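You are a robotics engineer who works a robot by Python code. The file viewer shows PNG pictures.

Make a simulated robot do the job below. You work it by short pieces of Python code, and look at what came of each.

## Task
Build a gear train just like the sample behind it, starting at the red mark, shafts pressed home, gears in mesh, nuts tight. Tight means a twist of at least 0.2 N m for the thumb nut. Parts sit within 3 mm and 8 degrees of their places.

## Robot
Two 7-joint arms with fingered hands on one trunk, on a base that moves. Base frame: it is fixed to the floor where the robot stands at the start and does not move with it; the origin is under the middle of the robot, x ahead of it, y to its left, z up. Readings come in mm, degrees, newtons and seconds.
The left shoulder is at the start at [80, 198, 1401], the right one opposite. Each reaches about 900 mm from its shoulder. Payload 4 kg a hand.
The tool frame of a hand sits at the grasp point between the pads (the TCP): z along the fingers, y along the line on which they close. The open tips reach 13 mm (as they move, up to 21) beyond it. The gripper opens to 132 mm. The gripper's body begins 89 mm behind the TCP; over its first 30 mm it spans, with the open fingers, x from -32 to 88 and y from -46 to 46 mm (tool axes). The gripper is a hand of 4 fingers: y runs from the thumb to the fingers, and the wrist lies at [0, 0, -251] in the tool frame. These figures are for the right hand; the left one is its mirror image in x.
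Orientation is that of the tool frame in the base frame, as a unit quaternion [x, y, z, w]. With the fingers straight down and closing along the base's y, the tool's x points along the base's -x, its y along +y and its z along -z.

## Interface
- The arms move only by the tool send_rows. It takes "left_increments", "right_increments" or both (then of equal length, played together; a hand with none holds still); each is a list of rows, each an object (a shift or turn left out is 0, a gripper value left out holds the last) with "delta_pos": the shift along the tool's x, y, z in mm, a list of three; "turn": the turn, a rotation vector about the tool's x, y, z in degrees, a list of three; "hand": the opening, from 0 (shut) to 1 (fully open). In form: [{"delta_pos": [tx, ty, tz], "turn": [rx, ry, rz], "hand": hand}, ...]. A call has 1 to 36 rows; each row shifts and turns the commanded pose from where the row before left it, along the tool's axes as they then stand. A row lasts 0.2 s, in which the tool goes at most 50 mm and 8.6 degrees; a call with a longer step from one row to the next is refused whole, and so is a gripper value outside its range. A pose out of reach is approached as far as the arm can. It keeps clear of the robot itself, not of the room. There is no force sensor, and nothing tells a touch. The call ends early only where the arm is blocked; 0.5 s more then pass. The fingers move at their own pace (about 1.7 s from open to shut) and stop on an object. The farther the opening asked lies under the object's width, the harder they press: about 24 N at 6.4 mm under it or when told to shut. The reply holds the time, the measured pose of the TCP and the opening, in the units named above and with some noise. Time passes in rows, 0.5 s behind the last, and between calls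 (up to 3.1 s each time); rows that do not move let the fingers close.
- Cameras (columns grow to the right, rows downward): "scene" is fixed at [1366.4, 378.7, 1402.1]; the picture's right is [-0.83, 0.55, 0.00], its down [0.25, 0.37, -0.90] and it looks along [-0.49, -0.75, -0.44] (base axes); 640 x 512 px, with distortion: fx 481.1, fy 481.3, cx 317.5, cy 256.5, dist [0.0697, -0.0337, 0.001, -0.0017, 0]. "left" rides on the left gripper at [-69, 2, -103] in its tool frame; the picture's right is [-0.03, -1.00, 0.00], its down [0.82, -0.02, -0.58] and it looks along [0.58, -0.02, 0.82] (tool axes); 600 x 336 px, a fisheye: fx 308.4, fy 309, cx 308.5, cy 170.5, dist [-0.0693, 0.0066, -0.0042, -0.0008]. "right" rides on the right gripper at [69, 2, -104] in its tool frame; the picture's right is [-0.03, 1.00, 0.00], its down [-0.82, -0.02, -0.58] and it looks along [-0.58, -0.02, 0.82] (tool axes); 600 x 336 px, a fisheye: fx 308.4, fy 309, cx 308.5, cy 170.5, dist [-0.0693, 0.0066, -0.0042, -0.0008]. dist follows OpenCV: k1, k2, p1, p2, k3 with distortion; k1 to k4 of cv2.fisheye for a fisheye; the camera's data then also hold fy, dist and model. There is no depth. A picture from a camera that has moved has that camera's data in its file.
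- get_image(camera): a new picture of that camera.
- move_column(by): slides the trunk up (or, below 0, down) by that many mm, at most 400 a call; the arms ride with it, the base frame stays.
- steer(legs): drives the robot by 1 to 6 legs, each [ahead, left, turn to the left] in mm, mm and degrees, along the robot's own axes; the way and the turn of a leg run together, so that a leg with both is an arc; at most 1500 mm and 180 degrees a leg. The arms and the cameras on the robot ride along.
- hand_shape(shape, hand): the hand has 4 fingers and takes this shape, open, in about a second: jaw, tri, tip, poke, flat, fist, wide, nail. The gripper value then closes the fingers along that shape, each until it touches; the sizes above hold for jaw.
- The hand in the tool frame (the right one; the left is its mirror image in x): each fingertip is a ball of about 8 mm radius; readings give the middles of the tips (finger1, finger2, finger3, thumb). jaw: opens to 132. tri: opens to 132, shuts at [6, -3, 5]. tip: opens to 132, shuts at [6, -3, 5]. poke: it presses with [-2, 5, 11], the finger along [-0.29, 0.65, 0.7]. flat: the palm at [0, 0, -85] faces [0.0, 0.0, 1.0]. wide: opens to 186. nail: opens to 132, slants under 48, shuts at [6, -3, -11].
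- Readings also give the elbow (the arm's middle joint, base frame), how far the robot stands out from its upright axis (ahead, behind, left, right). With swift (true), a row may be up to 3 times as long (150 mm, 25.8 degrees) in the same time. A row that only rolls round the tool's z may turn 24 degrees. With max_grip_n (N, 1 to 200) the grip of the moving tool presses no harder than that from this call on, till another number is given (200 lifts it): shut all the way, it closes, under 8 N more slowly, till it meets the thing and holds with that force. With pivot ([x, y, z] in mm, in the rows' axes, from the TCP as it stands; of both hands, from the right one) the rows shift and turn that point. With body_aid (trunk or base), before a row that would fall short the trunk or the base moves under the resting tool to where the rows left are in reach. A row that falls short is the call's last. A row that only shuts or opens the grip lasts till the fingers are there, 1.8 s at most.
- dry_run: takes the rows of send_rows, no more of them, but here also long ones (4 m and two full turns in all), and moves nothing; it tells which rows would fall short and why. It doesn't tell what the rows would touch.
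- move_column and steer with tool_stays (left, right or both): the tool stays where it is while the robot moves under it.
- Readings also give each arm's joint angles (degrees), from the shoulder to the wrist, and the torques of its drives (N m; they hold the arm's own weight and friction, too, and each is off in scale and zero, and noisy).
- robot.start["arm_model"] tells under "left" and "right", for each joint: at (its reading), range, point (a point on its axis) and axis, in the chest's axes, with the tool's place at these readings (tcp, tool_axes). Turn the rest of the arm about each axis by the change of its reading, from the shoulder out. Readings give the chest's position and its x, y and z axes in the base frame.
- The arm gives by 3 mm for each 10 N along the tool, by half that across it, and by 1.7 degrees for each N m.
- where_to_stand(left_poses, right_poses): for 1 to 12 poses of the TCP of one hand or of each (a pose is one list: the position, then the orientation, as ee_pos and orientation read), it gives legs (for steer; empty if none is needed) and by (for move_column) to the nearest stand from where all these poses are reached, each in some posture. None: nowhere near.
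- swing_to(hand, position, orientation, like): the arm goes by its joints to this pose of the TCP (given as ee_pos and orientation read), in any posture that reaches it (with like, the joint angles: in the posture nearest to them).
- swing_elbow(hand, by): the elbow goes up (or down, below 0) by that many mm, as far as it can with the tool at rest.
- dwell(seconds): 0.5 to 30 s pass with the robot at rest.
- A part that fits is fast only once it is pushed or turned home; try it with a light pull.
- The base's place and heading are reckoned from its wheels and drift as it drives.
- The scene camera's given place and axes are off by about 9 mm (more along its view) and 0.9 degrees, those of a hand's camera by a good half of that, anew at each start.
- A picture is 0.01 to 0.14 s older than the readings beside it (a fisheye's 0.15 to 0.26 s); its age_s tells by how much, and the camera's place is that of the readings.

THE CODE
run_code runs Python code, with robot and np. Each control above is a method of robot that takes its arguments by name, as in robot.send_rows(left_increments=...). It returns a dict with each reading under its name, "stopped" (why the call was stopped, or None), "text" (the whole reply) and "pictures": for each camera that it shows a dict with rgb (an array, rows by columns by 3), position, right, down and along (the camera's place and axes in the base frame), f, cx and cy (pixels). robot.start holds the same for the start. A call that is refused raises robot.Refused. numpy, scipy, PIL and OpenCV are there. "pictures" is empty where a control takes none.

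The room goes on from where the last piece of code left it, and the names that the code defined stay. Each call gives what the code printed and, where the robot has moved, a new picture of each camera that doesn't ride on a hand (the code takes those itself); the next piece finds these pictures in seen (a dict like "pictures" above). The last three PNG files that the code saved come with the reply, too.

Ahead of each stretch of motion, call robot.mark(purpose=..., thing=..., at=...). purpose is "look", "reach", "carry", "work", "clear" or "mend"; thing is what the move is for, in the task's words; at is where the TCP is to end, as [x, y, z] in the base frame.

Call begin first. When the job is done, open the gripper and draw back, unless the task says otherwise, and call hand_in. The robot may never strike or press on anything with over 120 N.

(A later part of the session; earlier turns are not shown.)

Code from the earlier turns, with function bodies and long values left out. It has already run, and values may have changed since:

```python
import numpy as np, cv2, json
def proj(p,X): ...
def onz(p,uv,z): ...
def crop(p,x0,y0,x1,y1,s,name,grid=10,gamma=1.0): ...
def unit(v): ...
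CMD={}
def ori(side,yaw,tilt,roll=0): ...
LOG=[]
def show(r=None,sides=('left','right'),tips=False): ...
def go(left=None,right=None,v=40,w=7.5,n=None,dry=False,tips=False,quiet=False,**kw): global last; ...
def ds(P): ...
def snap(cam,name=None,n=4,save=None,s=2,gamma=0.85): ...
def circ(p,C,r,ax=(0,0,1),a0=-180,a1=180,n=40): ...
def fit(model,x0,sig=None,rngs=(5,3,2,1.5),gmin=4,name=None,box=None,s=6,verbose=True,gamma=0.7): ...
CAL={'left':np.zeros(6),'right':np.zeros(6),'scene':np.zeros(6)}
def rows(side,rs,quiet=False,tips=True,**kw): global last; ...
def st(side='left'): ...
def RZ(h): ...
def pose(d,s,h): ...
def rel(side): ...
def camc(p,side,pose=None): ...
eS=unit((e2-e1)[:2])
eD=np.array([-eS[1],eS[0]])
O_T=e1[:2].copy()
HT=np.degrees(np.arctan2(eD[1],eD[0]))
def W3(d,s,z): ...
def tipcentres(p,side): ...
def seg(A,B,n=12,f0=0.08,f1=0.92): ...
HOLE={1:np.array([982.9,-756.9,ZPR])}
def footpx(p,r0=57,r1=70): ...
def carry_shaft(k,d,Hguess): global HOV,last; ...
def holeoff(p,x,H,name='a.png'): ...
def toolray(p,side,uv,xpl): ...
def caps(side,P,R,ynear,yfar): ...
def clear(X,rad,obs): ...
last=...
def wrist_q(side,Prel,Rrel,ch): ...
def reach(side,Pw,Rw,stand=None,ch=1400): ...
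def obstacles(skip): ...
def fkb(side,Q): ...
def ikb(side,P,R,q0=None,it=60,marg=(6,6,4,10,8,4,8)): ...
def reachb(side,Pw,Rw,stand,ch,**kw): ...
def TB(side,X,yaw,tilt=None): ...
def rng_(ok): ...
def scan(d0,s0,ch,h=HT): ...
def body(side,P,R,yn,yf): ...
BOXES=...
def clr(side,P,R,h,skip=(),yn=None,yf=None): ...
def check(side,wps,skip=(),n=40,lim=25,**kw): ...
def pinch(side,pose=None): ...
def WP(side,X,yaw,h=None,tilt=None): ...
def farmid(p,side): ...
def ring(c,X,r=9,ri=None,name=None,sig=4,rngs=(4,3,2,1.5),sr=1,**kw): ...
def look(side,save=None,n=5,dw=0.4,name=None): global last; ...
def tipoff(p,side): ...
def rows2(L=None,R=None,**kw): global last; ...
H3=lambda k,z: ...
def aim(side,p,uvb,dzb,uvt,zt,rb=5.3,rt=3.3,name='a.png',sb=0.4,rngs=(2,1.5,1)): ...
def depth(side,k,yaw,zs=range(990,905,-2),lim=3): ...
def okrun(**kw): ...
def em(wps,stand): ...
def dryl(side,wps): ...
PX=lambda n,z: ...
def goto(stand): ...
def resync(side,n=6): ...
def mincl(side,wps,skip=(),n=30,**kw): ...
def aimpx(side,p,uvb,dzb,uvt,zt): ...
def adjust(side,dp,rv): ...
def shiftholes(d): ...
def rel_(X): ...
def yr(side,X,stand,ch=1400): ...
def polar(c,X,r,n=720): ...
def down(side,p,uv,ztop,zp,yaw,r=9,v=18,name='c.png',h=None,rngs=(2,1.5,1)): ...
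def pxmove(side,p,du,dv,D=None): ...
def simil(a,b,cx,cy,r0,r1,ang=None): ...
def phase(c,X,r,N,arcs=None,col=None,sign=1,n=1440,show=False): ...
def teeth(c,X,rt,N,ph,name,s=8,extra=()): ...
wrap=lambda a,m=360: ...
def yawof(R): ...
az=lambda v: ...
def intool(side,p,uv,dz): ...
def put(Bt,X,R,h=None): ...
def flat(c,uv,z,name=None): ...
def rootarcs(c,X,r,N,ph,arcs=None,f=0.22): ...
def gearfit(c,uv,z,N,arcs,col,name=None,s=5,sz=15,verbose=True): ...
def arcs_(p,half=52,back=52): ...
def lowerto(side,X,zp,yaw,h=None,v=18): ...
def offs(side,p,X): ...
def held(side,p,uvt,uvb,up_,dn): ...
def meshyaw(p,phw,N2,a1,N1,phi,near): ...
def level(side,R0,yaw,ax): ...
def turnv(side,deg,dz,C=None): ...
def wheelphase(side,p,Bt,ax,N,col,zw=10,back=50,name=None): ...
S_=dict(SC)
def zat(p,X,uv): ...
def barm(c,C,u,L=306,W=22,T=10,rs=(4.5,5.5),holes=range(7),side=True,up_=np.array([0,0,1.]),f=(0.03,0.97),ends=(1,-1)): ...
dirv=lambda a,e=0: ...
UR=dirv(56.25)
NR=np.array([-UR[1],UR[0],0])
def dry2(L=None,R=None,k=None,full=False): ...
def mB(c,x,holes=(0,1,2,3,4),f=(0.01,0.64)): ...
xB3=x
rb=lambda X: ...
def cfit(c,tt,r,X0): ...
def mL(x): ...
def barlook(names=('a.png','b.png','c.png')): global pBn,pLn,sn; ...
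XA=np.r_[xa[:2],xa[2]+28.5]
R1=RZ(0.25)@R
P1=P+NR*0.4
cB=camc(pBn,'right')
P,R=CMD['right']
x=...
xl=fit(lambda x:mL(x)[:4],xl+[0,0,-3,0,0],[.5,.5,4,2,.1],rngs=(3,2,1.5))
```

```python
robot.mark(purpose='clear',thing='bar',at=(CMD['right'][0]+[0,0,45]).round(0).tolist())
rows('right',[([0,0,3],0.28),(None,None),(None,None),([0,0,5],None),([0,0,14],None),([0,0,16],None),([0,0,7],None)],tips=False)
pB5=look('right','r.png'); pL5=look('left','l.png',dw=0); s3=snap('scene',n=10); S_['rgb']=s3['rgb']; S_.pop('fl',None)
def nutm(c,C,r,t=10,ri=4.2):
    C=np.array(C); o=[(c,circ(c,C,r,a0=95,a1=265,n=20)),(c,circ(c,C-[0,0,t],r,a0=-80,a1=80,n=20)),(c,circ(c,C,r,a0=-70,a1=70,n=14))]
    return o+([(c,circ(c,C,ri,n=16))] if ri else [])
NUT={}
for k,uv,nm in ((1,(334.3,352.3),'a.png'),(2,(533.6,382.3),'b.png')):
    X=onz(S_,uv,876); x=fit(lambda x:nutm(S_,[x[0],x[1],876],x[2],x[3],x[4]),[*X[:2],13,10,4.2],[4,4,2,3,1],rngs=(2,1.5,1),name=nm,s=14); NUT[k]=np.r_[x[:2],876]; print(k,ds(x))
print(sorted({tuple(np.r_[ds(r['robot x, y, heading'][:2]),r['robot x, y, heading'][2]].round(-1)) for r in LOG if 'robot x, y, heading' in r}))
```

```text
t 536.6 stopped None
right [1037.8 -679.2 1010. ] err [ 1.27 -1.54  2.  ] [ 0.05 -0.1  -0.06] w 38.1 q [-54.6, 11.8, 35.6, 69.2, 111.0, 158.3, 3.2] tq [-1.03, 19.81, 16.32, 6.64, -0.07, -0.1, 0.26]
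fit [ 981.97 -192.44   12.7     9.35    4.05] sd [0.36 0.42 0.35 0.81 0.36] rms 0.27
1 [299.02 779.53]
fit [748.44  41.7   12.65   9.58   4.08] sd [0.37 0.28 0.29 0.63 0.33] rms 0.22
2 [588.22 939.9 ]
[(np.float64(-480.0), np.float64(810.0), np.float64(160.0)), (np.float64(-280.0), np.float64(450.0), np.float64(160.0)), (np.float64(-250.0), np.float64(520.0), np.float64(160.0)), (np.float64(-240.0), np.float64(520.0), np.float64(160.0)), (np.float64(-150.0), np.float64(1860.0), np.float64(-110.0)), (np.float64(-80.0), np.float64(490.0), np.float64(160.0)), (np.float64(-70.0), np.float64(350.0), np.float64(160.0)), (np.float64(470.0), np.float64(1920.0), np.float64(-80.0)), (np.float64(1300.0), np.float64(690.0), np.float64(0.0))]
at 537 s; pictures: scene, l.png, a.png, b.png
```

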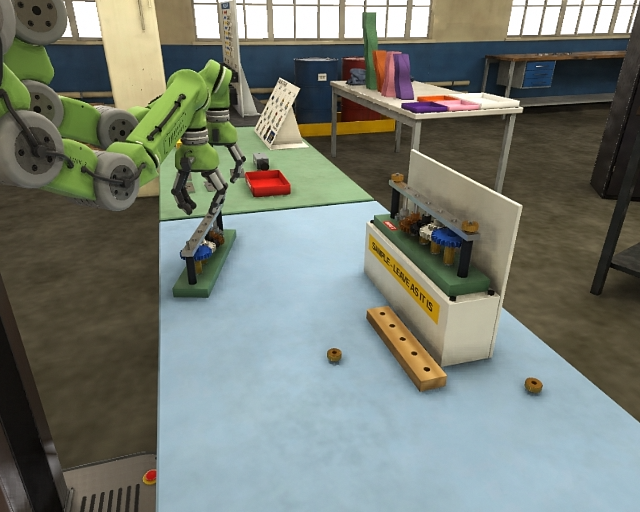

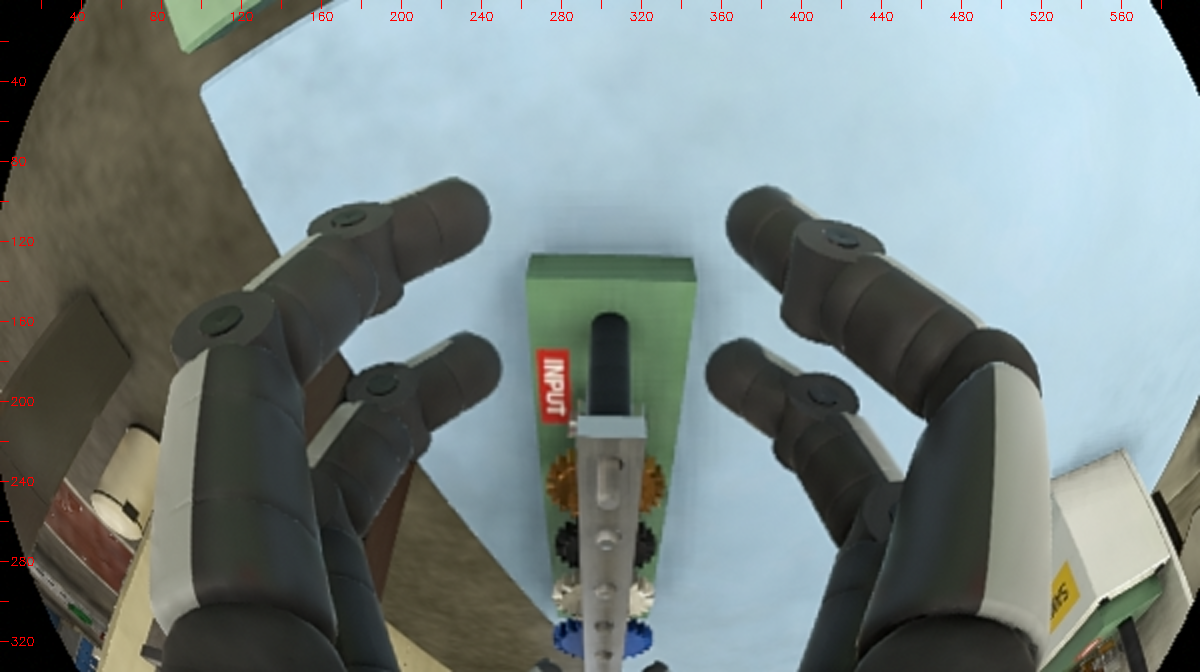

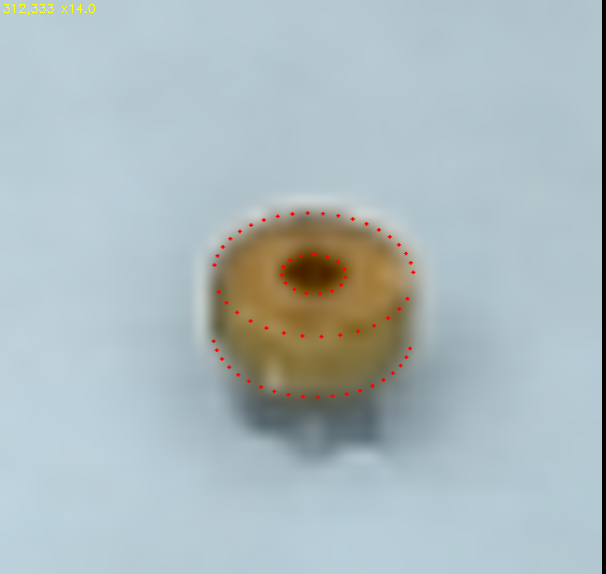

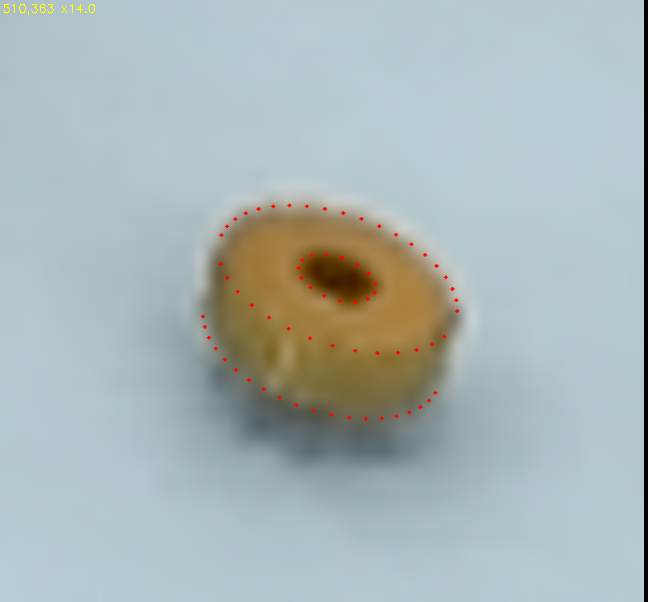

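```python
NEARP={'right':np.array([18.,0,5]),'left':np.array([-18.,0,5])}
def NPz(side,X,yaw,h=None,tilt=-4.0):
    R=ori(side,HT+yaw,tilt); return (np.array(X,float)-R@NEARP[side],R,h)
def armclr(side,Q,stand,ch):
    p,m,A,Pt=fkb(side,np.atleast_2d(Q)); x,y,h=stand; out=[]
    for k in range(len(p)):
        W=(Pt[k]+[4,0,ch])@RZ(h).T+[x,y,0]; E,Wr=W[3],W[5]; X=seg(E,Wr,15,0,1)
        D=np.c_[(X[:,:2]-O_T)@eD,(X[:,:2]-O_T)@eS,X[:,2]]; mn=1e9
        for n,(d0,d1,s0,s1,z1) in BOXES.items():
            e=np.c_[np.maximum(0,np.maximum(d0-D[:,0],D[:,0]-d1)),np.maximum(0,np.maximum(s0-D[:,1],D[:,1]-s1)),np.maximum(0,D[:,2]-z1)]; mn=min(mn,np.linalg.norm(e,axis=1).min())
        out.append((round(mn),D[0].round(0)))
    return out
for sd in [(-70,660),(-70,720),(-90,720)]:
    stand=pose(*sd,HT)
    for side,k,yws in (('right',2,(-120,-90,-60)),('left',1,(0,45,90))):
        ws=[NPz(side,np.r_[NUT[k][:2],z],y) for y in yws for z in (871,940)]
        Q,e=reachb(side,[w[0] for w in ws],np.array([w[1] for w in ws]),stand,1405); print(sd,side); 
        for q,ee,c in zip(Q,e,armclr(side,Q,stand,1405)): print('   ',q.round(0),round(ee,1),c)
```

```text
(-70, 660) right
    [  8.  55.  -7.  31. 156.  93.  -6.] 4.5 (92, array([ 294.,  897., 1223.]))
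    [  8.  47.   4.  42. 147. 112. -15.] 0.0 (106, array([ 285.,  896., 1215.]))
    [  8.  56.  -8.  29. 156.  93. -37.] 2.5 (92, array([ 298.,  897., 1230.]))
    [  8.  46.   7.  40. 146. 115. -46.] 0.0 (106, array([ 285.,  896., 1217.]))
    [  8.  62. -12.  24. 156.  92. -66.] 0.1 (93, array([ 307.,  899., 1245.]))
    [  8.  45.  10.  37. 144. 116. -77.] 0.0 (106, array([ 285.,  896., 1221.]))
(-70, 660) left
    [-48.   2.  27.  70. 137. 129. -88.] 0.0 (187, array([  93.,  552., 1110.]))
    [ -48.   -1.   39.   72.  123.  148. -101.] 0.0 (207, array([  98.,  558., 1127.]))
    [-48.   6.  20.  76. 139. 126. -41.] 0.0 (187, array([  94.,  552., 1103.]))
    [-48.   5.  27.  80. 125. 147. -55.] 0.0 (207, array([ 101.,  560., 1114.]))
    [-48.   9.  14.  79. 140. 123.   6.] 0.0 (186, array([  94.,  553., 1098.]))
    [-48.   9.  18.  86. 126. 144.  -8.] 0.0 (207, array([ 102.,  562., 1107.]))
(-70, 720) right
    [  2.  57. -12.  35. 156.  93.  -1.] 0.4 (95, array([ 295.,  928., 1220.]))
    [  2.  45.   5.  45. 146. 114. -10.] 0.0 (107, array([ 281.,  927., 1207.]))
    [  2.  54.  -4.  29. 156.  94. -31.] 0.0 (95, array([ 297.,  928., 1224.]))
    [  2.  44.   8.  42. 145. 116. -41.] 0.0 (107, array([ 281.,  927., 1210.]))
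    [  2.  53.  -3.  28. 154.  96. -62.] 0.0 (95, array([ 297.,  928., 1226.]))
    [  2.  43.  11.  40. 144. 118. -72.] 0.0 (107, array([ 282.,  927., 1213.]))
(-70, 720) left
    [-42.  -8.  32.  77. 134. 132. -96.] 0.0 (187, array([  71.,  575., 1101.]))
    [ -42.  -12.   45.   77.  120.  151. -110.] 0.0 (207, array([  77.,  581., 1121.]))
    [-42.  -4.  24.  83. 137. 130. -49.] 0.0 (187, array([  72.,  576., 1093.]))
    [-42.  -6.  33.  86. 121. 151. -64.] 0.0 (207, array([  81.,  584., 1106.]))
    [-42.  -1.  18.  87. 138. 127.  -3.] 0.0 (186, array([  72.,  576., 1087.]))
    [-42.  -0.  23.  93. 122. 149. -18.] 0.0 (207, array([  83.,  586., 1096.]))
(-90, 720) right
    [  2.  60. -14.  33. 156.  90.   1.] 13.5 (91, array([ 281.,  925., 1230.]))
    [  2.  55.  -1.  35. 150. 106.  -6.] 0.0 (108, array([ 284.,  928., 1238.]))
    [  2.  57.  -6.  28. 156.  92. -30.] 13.3 (92, array([ 283.,  926., 1234.]))
    [  2.  54.   1.  34. 150. 108. -37.] 0.0 (108, array([ 284.,  928., 1240.]))
    [  2.  59.  -7.  23. 156.  92. -60.] 10.9 (94, array([ 289.,  927., 1245.]))
    [  2.  53.   4.  32. 148. 110. -68.] 0.0 (108, array([ 284.,  928., 1242.]))
(-90, 720) left
    [-40.  -5.  32.  74. 135. 131. -97.] 0.0 (187, array([  64.,  583., 1105.]))
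    [ -40.   -8.   44.   75.  121.  150. -111.] 0.0 (207, array([  70.,  588., 1124.]))
    [-40.  -1.  23.  80. 138. 129. -51.] 0.0 (187, array([  65.,  583., 1096.]))
    [-40.  -3.  33.  83. 123. 150. -65.] 0.0 (207, array([  73.,  590., 1110.]))
    [-40.   2.  17.  84. 139. 126.  -4.] 0.0 (186, array([  65.,  584., 1091.]))
    [-40.   2.  23.  90. 124. 147. -18.] 0.0 (207, array([  76.,  592., 1101.]))
at 537 s; pictures: none, as the robot has not moved
```

```python
print('pillar',ds(onz(S_,(145,196),0)))
for sd in [(-280,330,0),(-330,330,0),(-310,270,-8),(-300,200,-17.7)]:
    stand=pose(sd[0],sd[1],HT+sd[2])
    for side,k,yws in (('right','B',(30,-60,-150,-240)),('left','A',(330,240,150,60))):
        ws=[NPz(side,H3(k,z),y) for z in (1020,976) for y in yws]
        Q,e=reachb(side,[w[0] for w in ws],np.array([w[1] for w in ws]),stand,1410); print(sd,side,'r',round(np.linalg.norm((RZ(-stand[2])@(HOLE[k]-[stand[0],stand[1],0]))[:2]-[84,198 if side=='left' else -198])),e.round(1)); print(Q[[0,3,4,5,6,7]].round(0))
```

```text
pillar [ -239.12 -2916.05]
(-280, 330, 0) right r 274 [9.3 0.  0.  0.  0.  0.  0.  0. ]
[[ -15.  -60.   91.   79.  119.  147. -164.]
 [ -14.  -47.   75.   89.  106.  160.   92.]
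 [ -14.  -53.   80.   80.  121.  145. -164.]
 [ -14.  -38.   58.   96.  115.  159.  -84.]
 [ -14.  -28.   42.  107.  112.  159.    5.]
 [ -14.  -34.   52.  100.  106.  159.   93.]]
(-280, 330, 0) left r 355 [14.  0.  0.  0.  0.  0.  0.  0.]
[[ -11.  -39.   91.   57.  122.  143. -164.]
 [ -10.  -29.   77.   68.  114.  160.  -89.]
 [ -10.  -35.   84.   56.  125.  139. -164.]
 [ -10.  -15.   45.   88.  106.  159.   88.]
 [ -10.   -9.   35.   95.  111.  160.    0.]
 [ -10.  -20.   54.   82.  114.  160.  -89.]]
(-330, 330, 0) right r 322 [12.9  0.   0.   0.   0.   0.   0.   0. ]
[[ -13.  -48.   91.   67.  120.  145. -164.]
 [ -12.  -34.   74.   79.  106.  159.   90.]
 [ -12.  -43.   83.   66.  123.  142. -164.]
 [ -12.  -28.   57.   87.  114.  160.  -87.]
 [ -12.  -18.   40.   99.  111.  159.    3.]
 [ -12.  -24.   50.   92.  107.  159.   91.]]
(-330, 330, 0) left r 405 [6.4 0.  0.  0.  0.  0.  0.  0. ]
[[  -9.  -23.   91.   38.  125.  139. -164.]
 [  -9.  -14.   68.   62.  114.  160.  -90.]
 [  -9.  -20.   78.   46.  126.  138. -164.]
 [  -9.    0.   33.   85.  106.  159.   87.]
 [  -9.    4.   25.   90.  114.  156.    2.]
 [  -9.   -7.   46.   75.  116.  158.  -88.]]
(-310, 270, -8) right r 324 [21.3  0.   0.   0.   7.7  0.   0.   0. ]
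[[  -8.  -41.   85.   70.  109.  160.  164.]
 [ -11.  -33.   72.   80.  106.  160.   81.]
 [ -12.  -48.   91.   59.  129.  132. -164.]
 [ -11.  -28.   58.   85.  114.  160.  -96.]
 [ -11.  -18.   41.   98.  112.  159.   -6.]
 [ -11.  -22.   47.   93.  106.  159.   81.]]
(-310, 270, -8) left r 369 [0.1 0.  0.  0.  0.  0.  0.  0. ]
[[  -9.  -32.   91.   50.  118.  148. -164.]
 [  -9.  -24.   73.   67.  114.  160.  -82.]
 [  -9.  -26.   72.   63.  118.  148. -164.]
 [  -9.  -12.   44.   86.  106.  159.   95.]
 [  -9.   -5.   31.   94.  111.  159.    8.]
 [  -9.  -15.   50.   81.  114.  160.  -82.]]
(-300, 200, -17.7) right r 352 [0. 0. 0. 0. 0. 0. 0. 0.]
[[ -10.  -33.   82.   64.  108.  159.  162.]
 [ -10.  -24.   67.   77.  106.  160.   70.]
 [ -10.  -24.   61.   77.  108.  159.  162.]
 [ -10.  -22.   57.   79.  113.  160. -107.]
 [ -10.  -12.   38.   94.  113.  160.  -17.]
 [ -10.  -14.   42.   91.  107.  159.   71.]]
(-300, 200, -17.7) left r 350 [0. 0. 0. 0. 0. 0. 0. 0.]
[[  -9.  -34.   84.   63.  109.  160. -164.]
 [  -9.  -29.   74.   71.  114.  160.  -72.]
 [  -9.  -27.   66.   73.  113.  156. -161.]
 [  -9.  -19.   50.   85.  106.  159.  105.]
 [  -9.  -10.   35.   96.  110.  160.   16.]
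 [  -9.  -19.   51.   85.  114.  160.  -72.]]
at 537 s; pictures: none, as the robot has not moved
```

```python
for sd in [(-330,680,0),(-350,640,0)]:
    stand=pose(sd[0],sd[1],HT+sd[2])
    for side,k,yws,q0 in (('right','B',(40,-40,-130,-220),[-55,15,25,70,118,148,0]),('left','A',(320,240,150,60),[35,0,40,60,120,148,0])):
        for z in (1020,976):
            ws=[NPz(side,H3(k,z),y) for y in yws]; Q0=np.tile(q0,(4,1)).astype(float); Q0[:,6]=[-130,-50,40,130] if side=='right' else [130,50,-40,-130]
            Q,e=reachb(side,[w[0] for w in ws],np.array([w[1] for w in ws]),stand,1410,q0=Q0); print(sd,side,z,'r',round(np.linalg.norm((RZ(-stand[2])@(HOLE[k]-[stand[0],stand[1],0]))[:2]-[84,198 if side=='left' else -198])),e.round(1)); print(Q.round(0))
for rowz in ([{'turn':[0,0,23]}],[{'turn':[1.6,0,22]}]):
    for kw in ({'pivot':[18,0,5]},{'pivot':[18,0,5],'swift':True}):
        try: print(rowz,kw,robot.dry_run(right_increments=rowz,**kw)['text'].split('\n')[0])
        except Exception as e: print(rowz,kw,'ERR',e)
```

```text
(-330, 680, 0) right 1020 r 524 [0. 0. 0. 0.]
[[ -53.   24.   31.   57.  112.  158. -146.]
 [ -53.   27.   25.   62.  123.  150.  -57.]
 [ -53.   28.   23.   63.  124.  143.   37.]
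 [ -53.   26.   28.   60.  114.  150.  119.]]
(-330, 680, 0) right 976 r 524 [0. 0. 0. 0.]
[[ -53.   26.   22.   60.  123.  146. -135.]
 [ -53.   28.   17.   63.  131.  139.  -49.]
 [ -53.   29.   15.   65.  131.  133.   44.]
 [ -53.   27.   19.   62.  123.  139.  128.]]
(-330, 680, 0) left 1020 r 494 [0. 0. 0. 0.]
[[  36.   14.   45.   55.  112.  152.  129.]
 [  36.   16.   39.   60.  121.  144.   56.]
 [  36.   16.   40.   59.  123.  149.  -35.]
 [  36.   13.   47.   53.  113.  157. -133.]]
(-330, 680, 0) left 976 r 494 [0. 0. 0. 0.]
[[  36.   15.   36.   58.  121.  141.  138.]
 [  36.   17.   31.   62.  128.  135.   64.]
 [  36.   16.   32.   62.  131.  138.  -27.]
 [  36.   14.   37.   57.  123.  146. -124.]]
(-350, 640, 0) right 1020 r 506 [0. 0. 0. 0.]
[[ -48.   17.   40.   56.  110.  160. -152.]
 [ -48.   21.   31.   63.  119.  155.  -66.]
 [ -48.   23.   27.   66.  121.  147.   29.]
 [ -48.   20.   33.   62.  111.  153.  112.]]
(-350, 640, 0) right 976 r 506 [0. 0. 0. 0.]
[[ -48.   21.   27.   62.  119.  150. -143.]
 [ -48.   23.   22.   66.  128.  143.  -57.]
 [ -48.   24.   19.   68.  129.  136.   37.]
 [ -48.   22.   24.   65.  121.  142.  121.]]
(-350, 640, 0) left 1020 r 489 [0. 0. 0. 0.]
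[[  30.   12.   46.   56.  111.  154.  133.]
 [  30.   15.   40.   61.  119.  146.   60.]
 [  30.   15.   40.   61.  122.  149.  -30.]
 [  30.   11.   48.   54.  113.  158. -129.]]
(-350, 640, 0) left 976 r 489 [0. 0. 0. 0.]
[[  30.   13.   36.   59.  119.  143.  142.]
 [  30.   16.   31.   63.  127.  136.   68.]
 [  30.   16.   31.   63.  130.  139.  -22.]
 [  30.   13.   37.   59.  122.  148. -120.]]
[{'turn': [0, 0, 23]}] {'pivot': [18, 0, 5]} every row is in reach
[{'turn': [0, 0, 23]}] {'pivot': [18, 0, 5], 'swift': True} every row is in reach
[{'turn': [1.6, 0, 22]}] {'pivot': [18, 0, 5]} every row is in reach
[{'turn': [1.6, 0, 22]}] {'pivot': [18, 0, 5], 'swift': True} every row is in reach
at 537 s; pictures: scene
```

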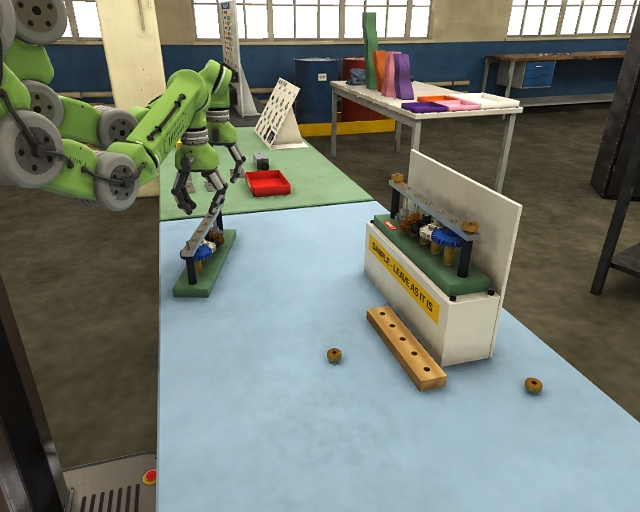

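```python
PK=pose(-50,725,HT)
def cmd_after(stand):
    x,y,h=last['robot x, y, heading']; return {s:(RZ(stand[2])@rel(s)[0]+[stand[0],stand[1],0],RZ(stand[2])@rel(s)[1]) for s in CMD}
ca=cmd_after(PK); print({s:ds(ca[s][0]) for s in ca})
yR,yL=-20,100
def pickpaths():
    wR=[NPz('right',W3(330,800,1000),-75),NPz('right',W3(470,935,965),-40),NPz('right',np.r_[NUT[2][:2],915],yR,0.30)]
    wL=[NPz('left',W3(345,480,990),82),NPz('left',W3(315,680,955),94),NPz('left',np.r_[NUT[1][:2],915],yL,0.30)]
    return wL,wR
wL,wR=pickpaths()
r=dry2(em(wL+[NPz('left',np.r_[NUT[1][:2],870],yL)],PK),em(wR+[NPz('right',np.r_[NUT[2][:2],870],yR)],PK),k=8)
sv=dict(CMD); CMD.update(ca); check('left',wL,lim=60); check('right',wR,lim=60); CMD.update(sv)
```

```text
{'left': array([374.79, 301.81]), 'right': array([303.15, 533.09])}
k 8 ['every row is in reach']
left clear {'table': (47.0, 39)}
right clear {'box': (22.7, 29), 'sample': (29.2, 29), 'board': (27.4, 39), 'table': (47.0, 39)}
at 537 s; pictures: scene
```

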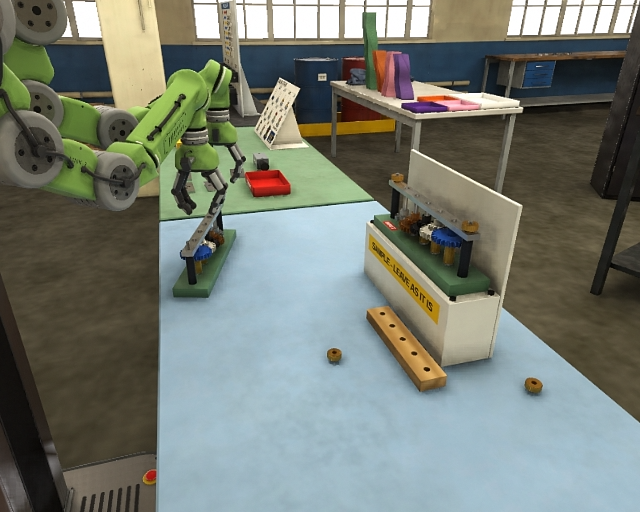

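```python
for uv in [(442,365),(491.5,356.5),(364.5,275)]: print(ds(onz(S_,uv,860)))
print('board top corner',ds(onz(S_,(521,205.5),1148)))
yR=-70
def pickpaths():
    wR=[NPz('right',W3(320,800,1000),-90),NPz('right',W3(440,955,970),-78),NPz('right',np.r_[NUT[2][:2],915],yR,0.30)]
    wL=[NPz('left',W3(345,480,990),82),NPz('left',W3(315,680,955),94),NPz('left',np.r_[NUT[1][:2],915],yL,0.30)]
    return wL,wR
wL,wR=pickpaths()
sv=dict(CMD); CMD.update(ca); check('left',wL,lim=60); check('right',wR,lim=60); CMD.update(sv)
robot.mark(purpose='reach',thing='thumb nuts',at=np.r_[NUT[2][:2],875].round(0).tolist())
goto(PK); show()
pl=look('left','l.png',dw=0); pr=look('right','r.png',dw=0)
```

```text
[478.71 844.82]
[577.27 846.3 ]
[469.29 493.15]
board top corner [576.97 844.26]
left clear {'table': (47.0, 39)}
right clear {'box': (45.8, 38), 'sample': (55.6, 24), 'board': (45.5, 39), 'table': (47.0, 39)}
stopped None pose 1304.3 -344.2 163.9 ds [-52.72 722.9 ] t 539.7
t 539.7 stopped None
left [ 778.  -627.7 1010.1] err [-0.82  5.29  0.1 ] [ 0.01 -0.12  0.26] w 46.0 q [33.5, -12.9, 68.4, 56.9, 117.8, 152.9, -114.5] tq [0.54, 9.32, 13.48, 6.32, 0.06, -0.11, -0.08]
right [ 909.9 -427.9 1010.2] err [-1.89  2.75  2.2 ] [-0.05 -0.16 -0.01] w 38.1 q [-54.6, 11.8, 35.6, 69.2, 111.0, 158.3, 3.2] tq [-1.1, 19.94, 16.29, 6.53, -0.09, -0.13, 0.27]
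at 540 s; pictures: scene, l.png, r.png
```

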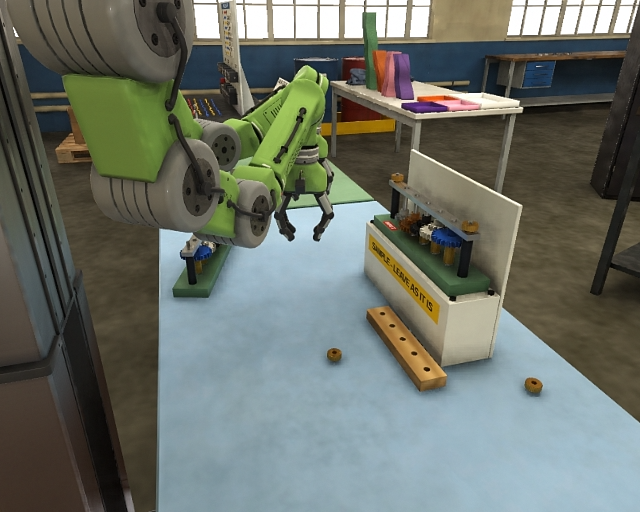

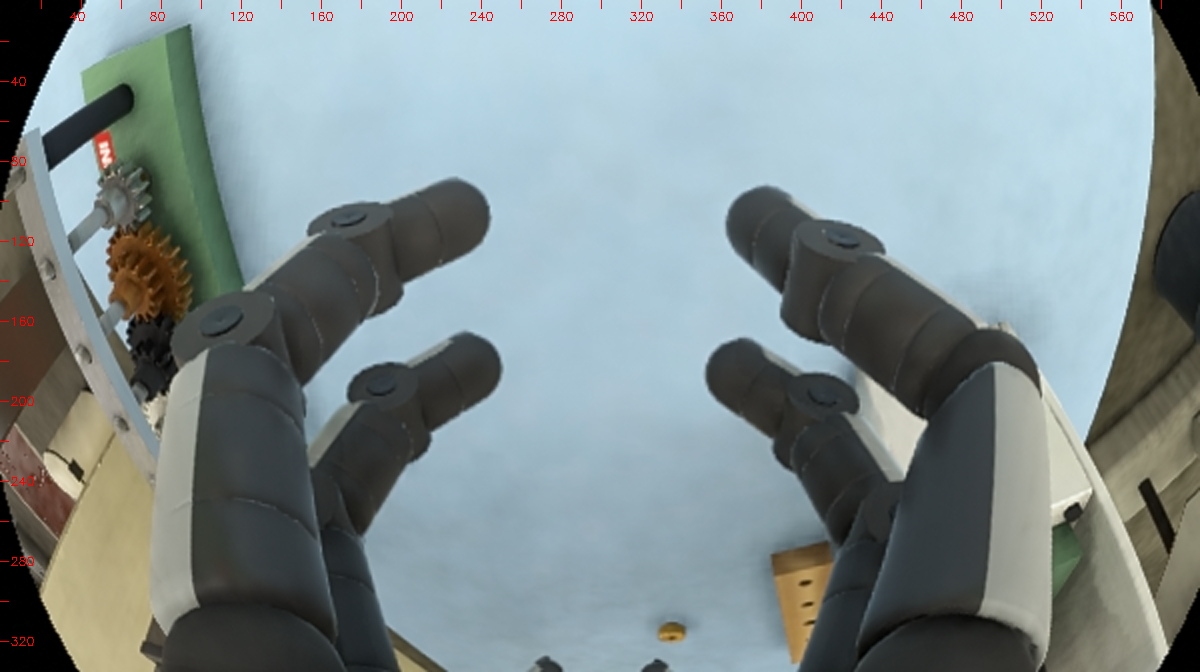

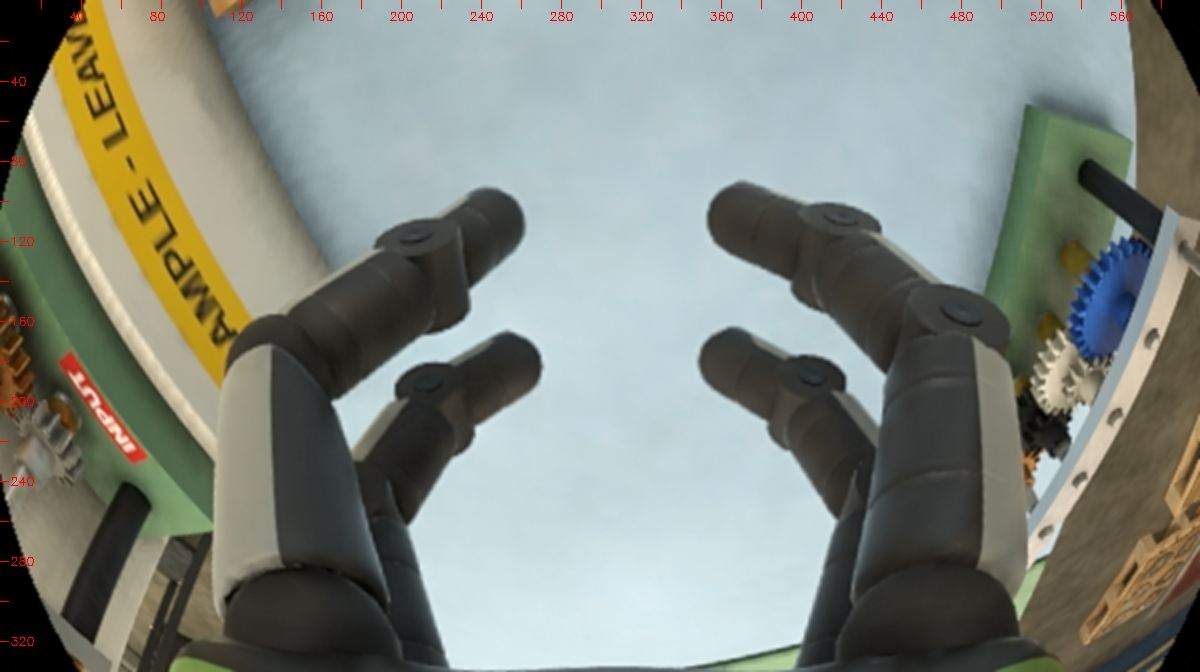

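```python
last=robot.dwell(seconds=0.5) if False else last
for s in CMD: adjust(s,[-3.2,4.2,0],[0,0,0])
c=camc(snap('left'),'left'); print('nut1 by left cam',ds(onz(c,(335.5,314.5),876)))
c=camc(snap('right'),'right'); print('post B foot',ds(onz(c,(543,85.5),881)),ds(HOLE['B']))
wL,wR=pickpaths()
if okrun(left=wL,right=wR):
    go(left=wL,right=wR)
    pNR=look('right','r.png'); pNL=look('left','l.png',dw=0); st('right'); st('left')
else: print(okrun.why)
```

```text
nut1 by left cam [302.91 737.7 ]
post B foot [ 71.05 465.01] [ 69.06 459.29]
t 544.4 stopped None
left [ 987.8 -173.3  921.3] err [3.97 1.63 0.06] [-0.2  -0.2   0.38] w 39.9 q [-44.5, -5.2, 23.9, 92.4, 129.9, 137.9, 3.0] tq [0.49, 9.3, 10.71, 5.58, -0.04, -0.07, -0.1]
right [750.4  21.7 922.7] err [ 0.75 -2.43  1.46] [-0.29 -0.12 -0.12] w 40.3 q [2.1, 31.5, 29.8, 27.0, 148.6, 109.3, -57.1] tq [-0.91, 24.7, 17.81, 7.33, -0.02, -0.14, 0.27]
t 544.9 cam-tool [749.02  22.9  923.14] rd-cmd [ 0.45 -2.23  1.46] tq [-0.71, 23.72, 17.96, 7.25] w 40.3 tipz [4.8, 5.6, 4.1, 6.0] ch 1412.1
t 544.9 cam-tool [ 987.82 -173.15  921.67] rd-cmd [3.77 1.83 0.06] tq [0.0, 8.73, 10.88, 6.16] w 39.9 tipz [5.5, 5.8, 5.3, 6.4] ch 1412.1
at 545 s; pictures: scene, r.png, l.png
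```

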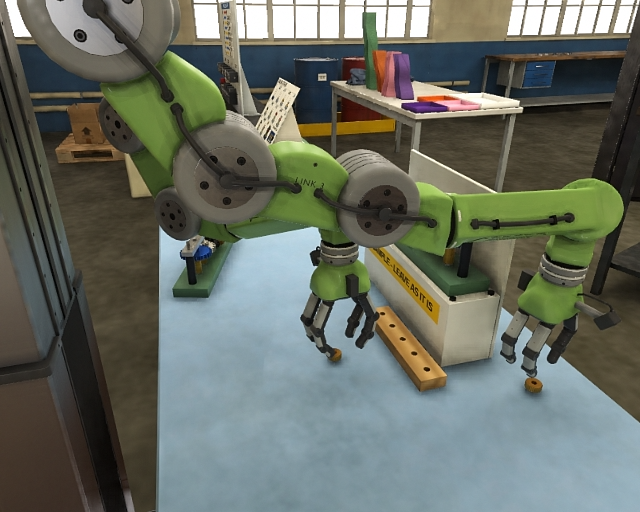

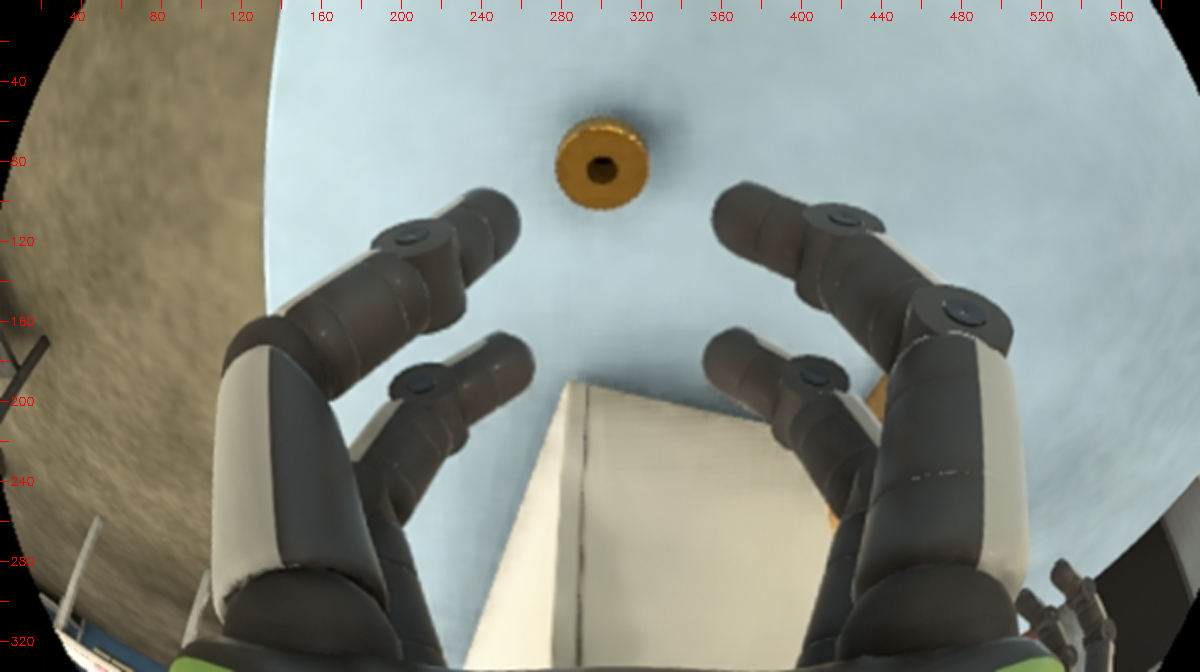

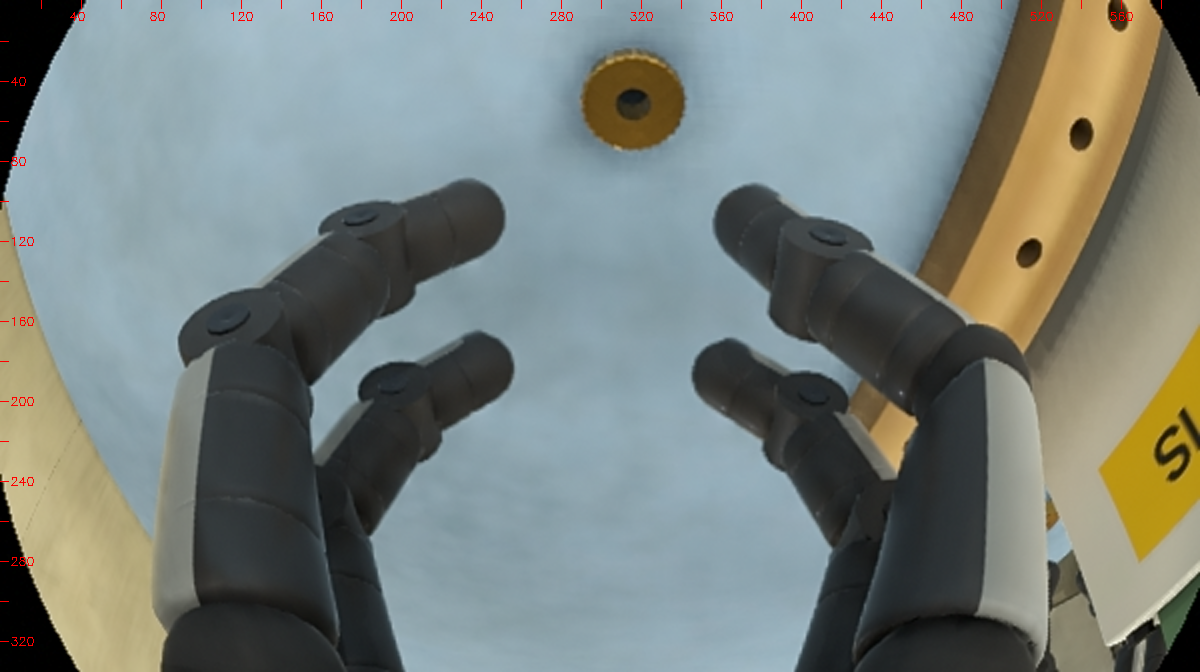

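```python
def nutfit(side,p,uv,z,r=13,sz=1e-3,sr=1,name=None,outer=(-150,150),verbose=True,rngs=(3,2,1.5,1)):
    c=camc(p,side); X=onz(c,uv,z)
    def m(x): return [(c,circ(c,x[:3],x[3],a0=85,a1=275,n=40)),(c,circ(c,x[:3],x[4],a0=-180,a1=180,n=24)),(c,circ(c,x[:3],x[3],a0=-70,a1=70,n=20))]
    x=fit(m,[*X,r,4.3],[4,4,sz,sr,0.5],rngs=rngs,name=name,s=8,verbose=verbose)
    P,R=p['cmd']; print(side,'nut top in tool',R.T@(x[:3]-P),'minus pinch',x[:3]-(P+R@NEARP[side])); return x
xr=nutfit('right',pNR,(301,84),876,name='a.png'); xl_=nutfit('left',pNL,(316.2,51.5),876,name='b.png')
crop(pNR,265,50,340,115,10,'c.png',gamma=0.6)
```

```text
fit [745.    36.28 876.    11.96   4.07] sd [0.08 0.08 0.   0.07 0.08] rms 0.27
right nut top in tool [15.56 -3.81 44.27] minus pinch [ -3.45  -5.42 -39.  ]
fit [ 975.49 -203.22  876.     11.97    4.12] sd [0.07 0.07 0.   0.07 0.07] rms 0.29
left nut top in tool [-32.1   -5.31  43.11] minus pinch [ -6.48 -10.78 -39.  ]
at 545 s; pictures: a.png, b.png, c.png
```

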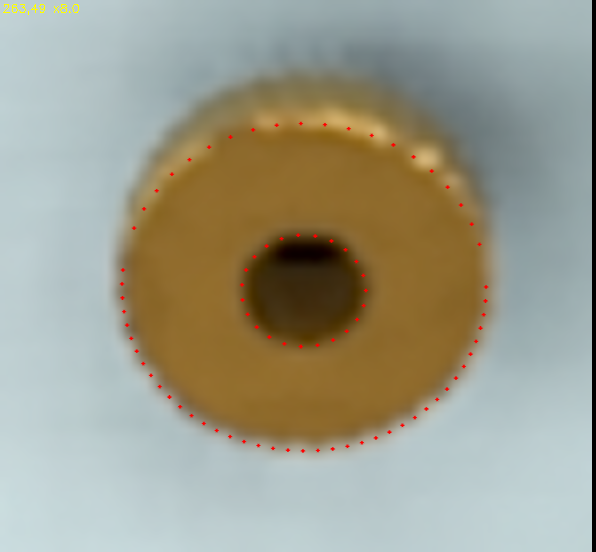

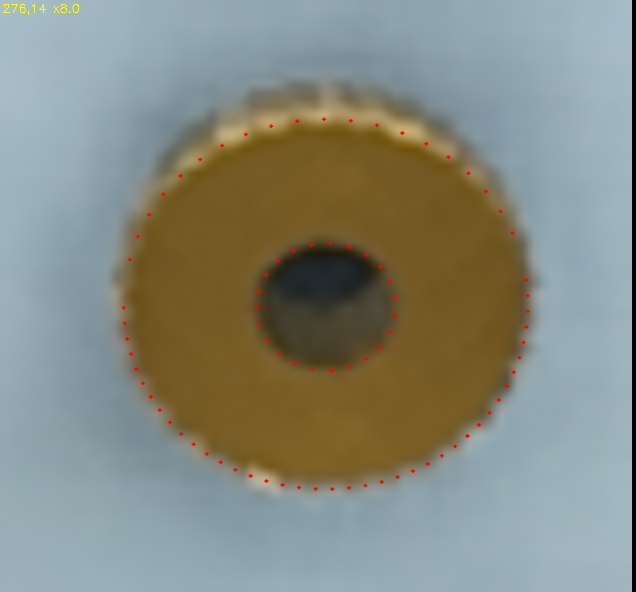

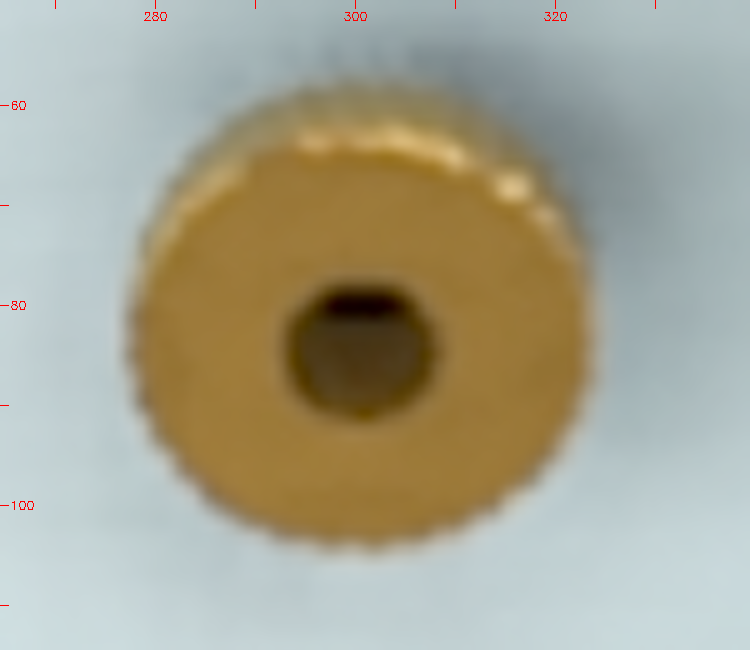

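```python
for side,p,x,uv,uo in (('right',pNR,xr,(300.6,81.7),(300,57.6)),('left',pNL,xl_,(316,51.4),(316,24.3))):
    c=camc(p,side); u=unit(np.r_[(x[:3]-c['position'])[:2],0]); print(side,'height',876-zat(c,x[:3]+u*x[4],uv)[2],'wheel',876-zat(c,x[:3]-u*12.4,uo)[2])
```

```text
right height 14.181294736335076 wheel 9.197605374463933
left height 14.344363081302618 wheel 7.522526567811383
at 545 s; pictures: none, as the robot has not moved
```

```python
def npinch(side,pose=None):
    P,R=pose or CMD[side]; return P+R@NEARP[side]
NX={}
for side,p,x in (('right',pNR,xr),('left',pNL,xl_)):
    c=camc(p,side); NX[side]=onz(c,proj(c,x[:3]),874)
YAW={'right':yR,'left':yL}
w={s:[NPz(s,np.r_[NX[s][:2],893],YAW[s],0.28),NPz(s,np.r_[NX[s][:2],875],YAW[s])] for s in NX}
if okrun(**w,v=16):
    go(**w,v=16)
    pNR2=look('right'); pNL2=look('left',dw=0); st('right'); st('left')
    XN={}
    for side,p,x,nm in (('right',pNR2,xr,'a.png'),('left',pNL2,xl_,'b.png')):
        c=camc(p,side); y=nutfit(side,p,proj(c,NX[side]),874,r=12.1,name=None,rngs=(5,3,2,1.5,1)); XN[side]=y
        T=tipcentres(p,side); m=T[[0,3]].mean(0); print('near mid px',m,'pinch px',proj(c,npinch(side)),'nut px',proj(c,y[:3]))
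        c0=camc(pNR if side=='right' else pNL,side); D0=c0['position'][2]-876; D1=c['position'][2]-874; k0=x[3]/D0; k1=y[3]/D1; dz=c0['position'][2]-c['position'][2]
        D=dz*k0/(k1-k0); print('top z by scale',c['position'][2]-D,'r',k1*D)
        crop(p,200,40,420,220,4,nm,gamma=0.8)
else: print(okrun.why)
```

```text
t 546.8 stopped None
left [ 979.9 -184.4  881. ] err [ 2.55  0.7  -0.24] [-0.2  -0.2   0.38] w 36.4 q [-42.5, -4.6, 18.2, 91.1, 137.3, 127.0, 8.2] tq [0.6, 7.94, 10.55, 5.98, 0.06, -0.12, -0.07]
right [745.9  14.6 882.9] err [-0.29 -3.25  1.66] [-0.29 -0.12 -0.12] w 35.7 q [1.3, 36.6, 20.1, 25.1, 153.0, 100.1, -52.4] tq [-0.77, 24.55, 17.54, 7.05, 0.01, -0.09, 0.24]
t 547.3 cam-tool [746.49  14.45 881.6 ] rd-cmd [-0.19 -3.25  1.76] tq [-0.69, 24.94, 17.23, 6.88] w 35.7 tipz [5.0, 4.7, 5.5, 5.6] ch 1412.1
t 547.3 cam-tool [ 979.75 -185.05  880.9 ] rd-cmd [ 2.55  0.4  -0.44] tq [0.41, 8.78, 10.44, 5.94] w 36.4 tipz [5.2, 4.6, 4.4, 4.9] ch 1412.1
fit [744.09  36.07 874.    12.01   4.14] sd [0.07 0.07 0.   0.07 0.07] rms 0.31
right nut top in tool [18.78 -0.85  5.95] minus pinch [-0.9   0.65 -1.  ]
near mid px [307.31 110.8 ] pinch px [307.45 110.69] nut px [305.32 108.06]
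top z by scale 870.3135315042601 r 12.409718000220783
fit [ 977.09 -202.43  874.     12.55    4.28] sd [0.06 0.07 0.   0.05 0.1 ] rms 0.31
left nut top in tool [-17.73   1.57   6.02] minus pinch [ 1.6   0.18 -1.  ]
near mid px [303.61 110.47] pinch px [303.39 110.4 ] nut px [299.27 109.89]
top z by scale 885.1222571769425 r 11.20178132099275
at 547 s; pictures: scene, a.png, b.png
```

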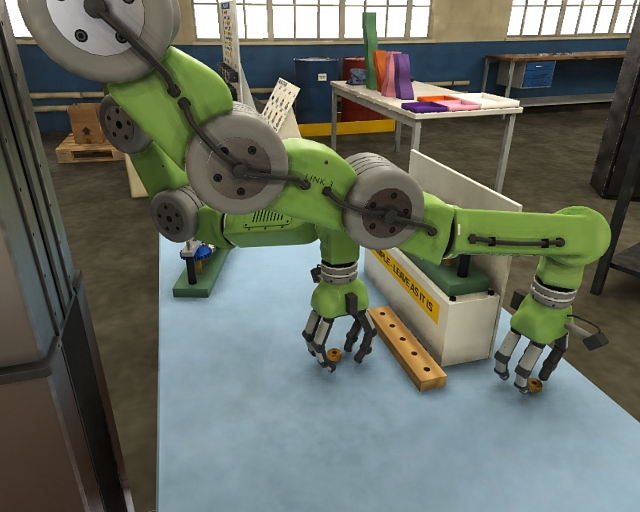

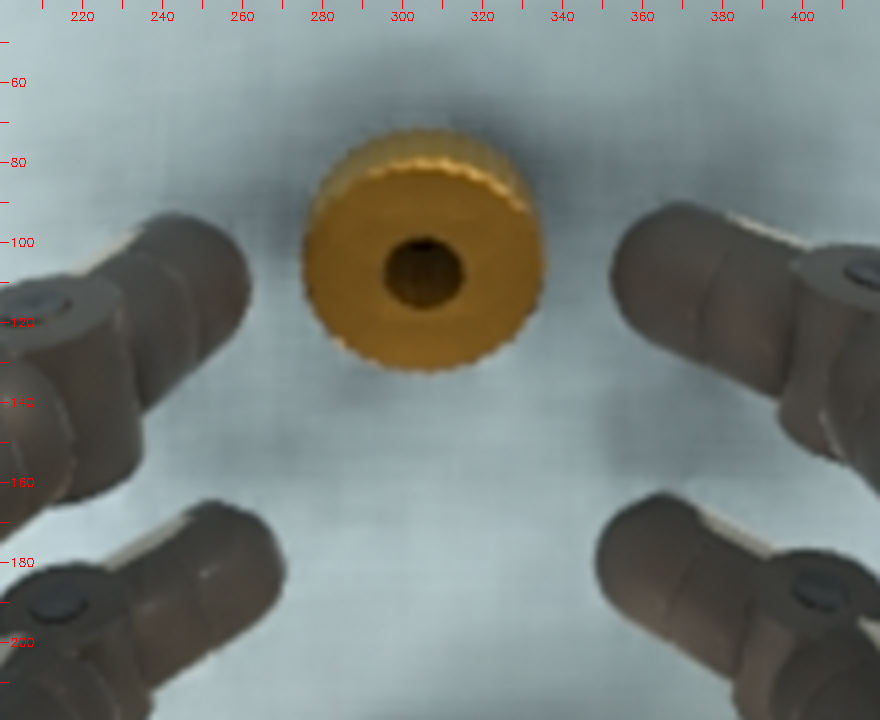

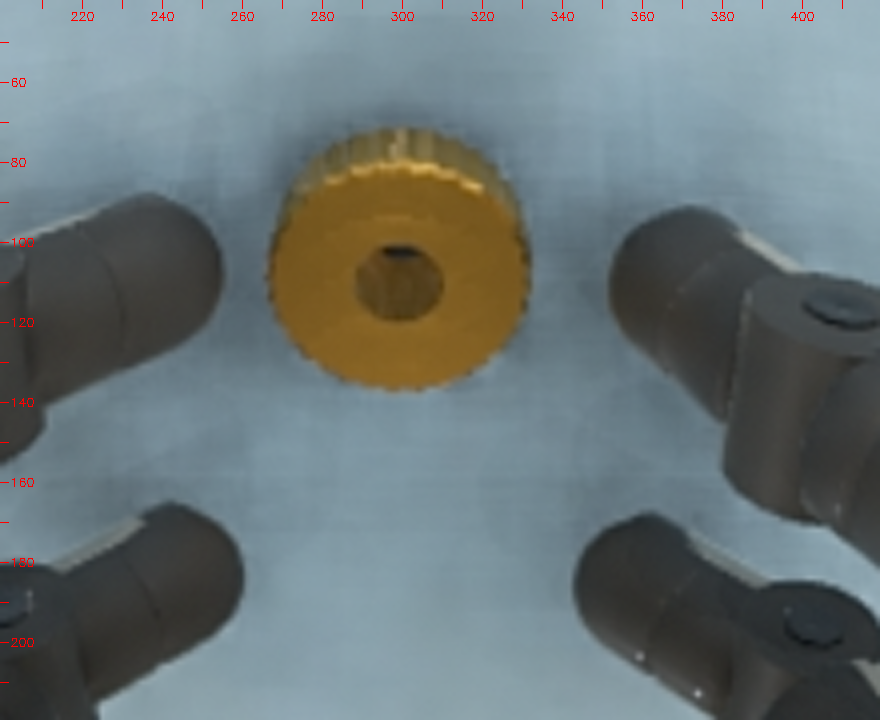

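```python
def sil(c,C,r,t=9):
    # outline of the wheel: far half of the top rim, near part of the lower rim; plus the bore
    return [(c,circ(c,C,r,a0=92,a1=268,n=50)),(c,circ(c,C-[0,0,t],r,a0=-55,a1=55,n=20))]
for side,p0,p1,x0,x1,nm in (('right',pNR,pNR2,xr,XN['right'],'a.png'),('left',pNL,pNL2,xl_,XN['left'],'b.png')):
    ks=[]
    for p,x in ((p0,x0),(p1,x1)):
        c=camc(p,side); z=x[2]
        y=fit(lambda y:sil(c,np.r_[y[:2],z],y[2],y[3])+[(c,circ(c,np.r_[y[:2],z],y[4],n=24))],[x[0],x[1],x[3]+0.2,9,4.2],[2,2,1,2,.5],rngs=(2,1.5,1),name=nm,s=8)
        ks.append((y[2]/(c['position'][2]-z),c['position'][2],p['tool'][0][2]-p['cmd'][0][2]))
    (k0,z0,e0),(k1,z1,e1)=ks; dz=z0-z1+e0-e1; D=dz*k0/(k1-k0); print(side,'top z',z1-D,'r',k1*D,'| top z if r=12.0/12.25/12.5:',[round(z1-r/k1,1) for r in (12,12.25,12.5)],[round(z0-r/k0,1) for r in (12,12.25,12.5)])
    c=camc(p1,side); P,R=p1['cmd']; print('cam in tool',R.T@(c['position']-P),c['f'],CAL[side])
```

```text
fit [744.98  36.48  12.12   9.87   4.08] sd [0.07 0.11 0.09 0.67 0.09] rms 0.20
fit [744.07  36.26  12.21   9.87   4.11] sd [0.06 0.1  0.09 0.55 0.08] rms 0.27
right top z 872.2966078771294 r 12.39964429619955 | top z if r=12.0/12.25/12.5: [np.float64(875.9), np.float64(873.7), np.float64(871.4)] [np.float64(877.5), np.float64(874.4), np.float64(871.4)]
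cam in tool [  69.29    1.56 -109.51] 308.4 [-0.65  2.85 -4.85  0.    0.07 -0.03]
fit [ 975.47 -203.41   12.12    9.98    4.13] sd [0.06 0.09 0.07 0.89 0.09] rms 0.23
fit [ 977.13 -202.24   12.39    9.49    4.21] sd [0.06 0.09 0.08 0.49 0.08] rms 0.26
left top z 875.6104375657893 r 12.200952923525657 | top z if r=12.0/12.25/12.5: [np.float64(877.3), np.float64(875.2), np.float64(873.1)] [np.float64(877.5), np.float64(874.5), np.float64(871.6)]
cam in tool [ -65.58   -0.6  -100.97] 308.4 [ 2.52  1.57  3.47 -0.02  0.1   0.12]
at 547 s; pictures: a.png, b.png
```

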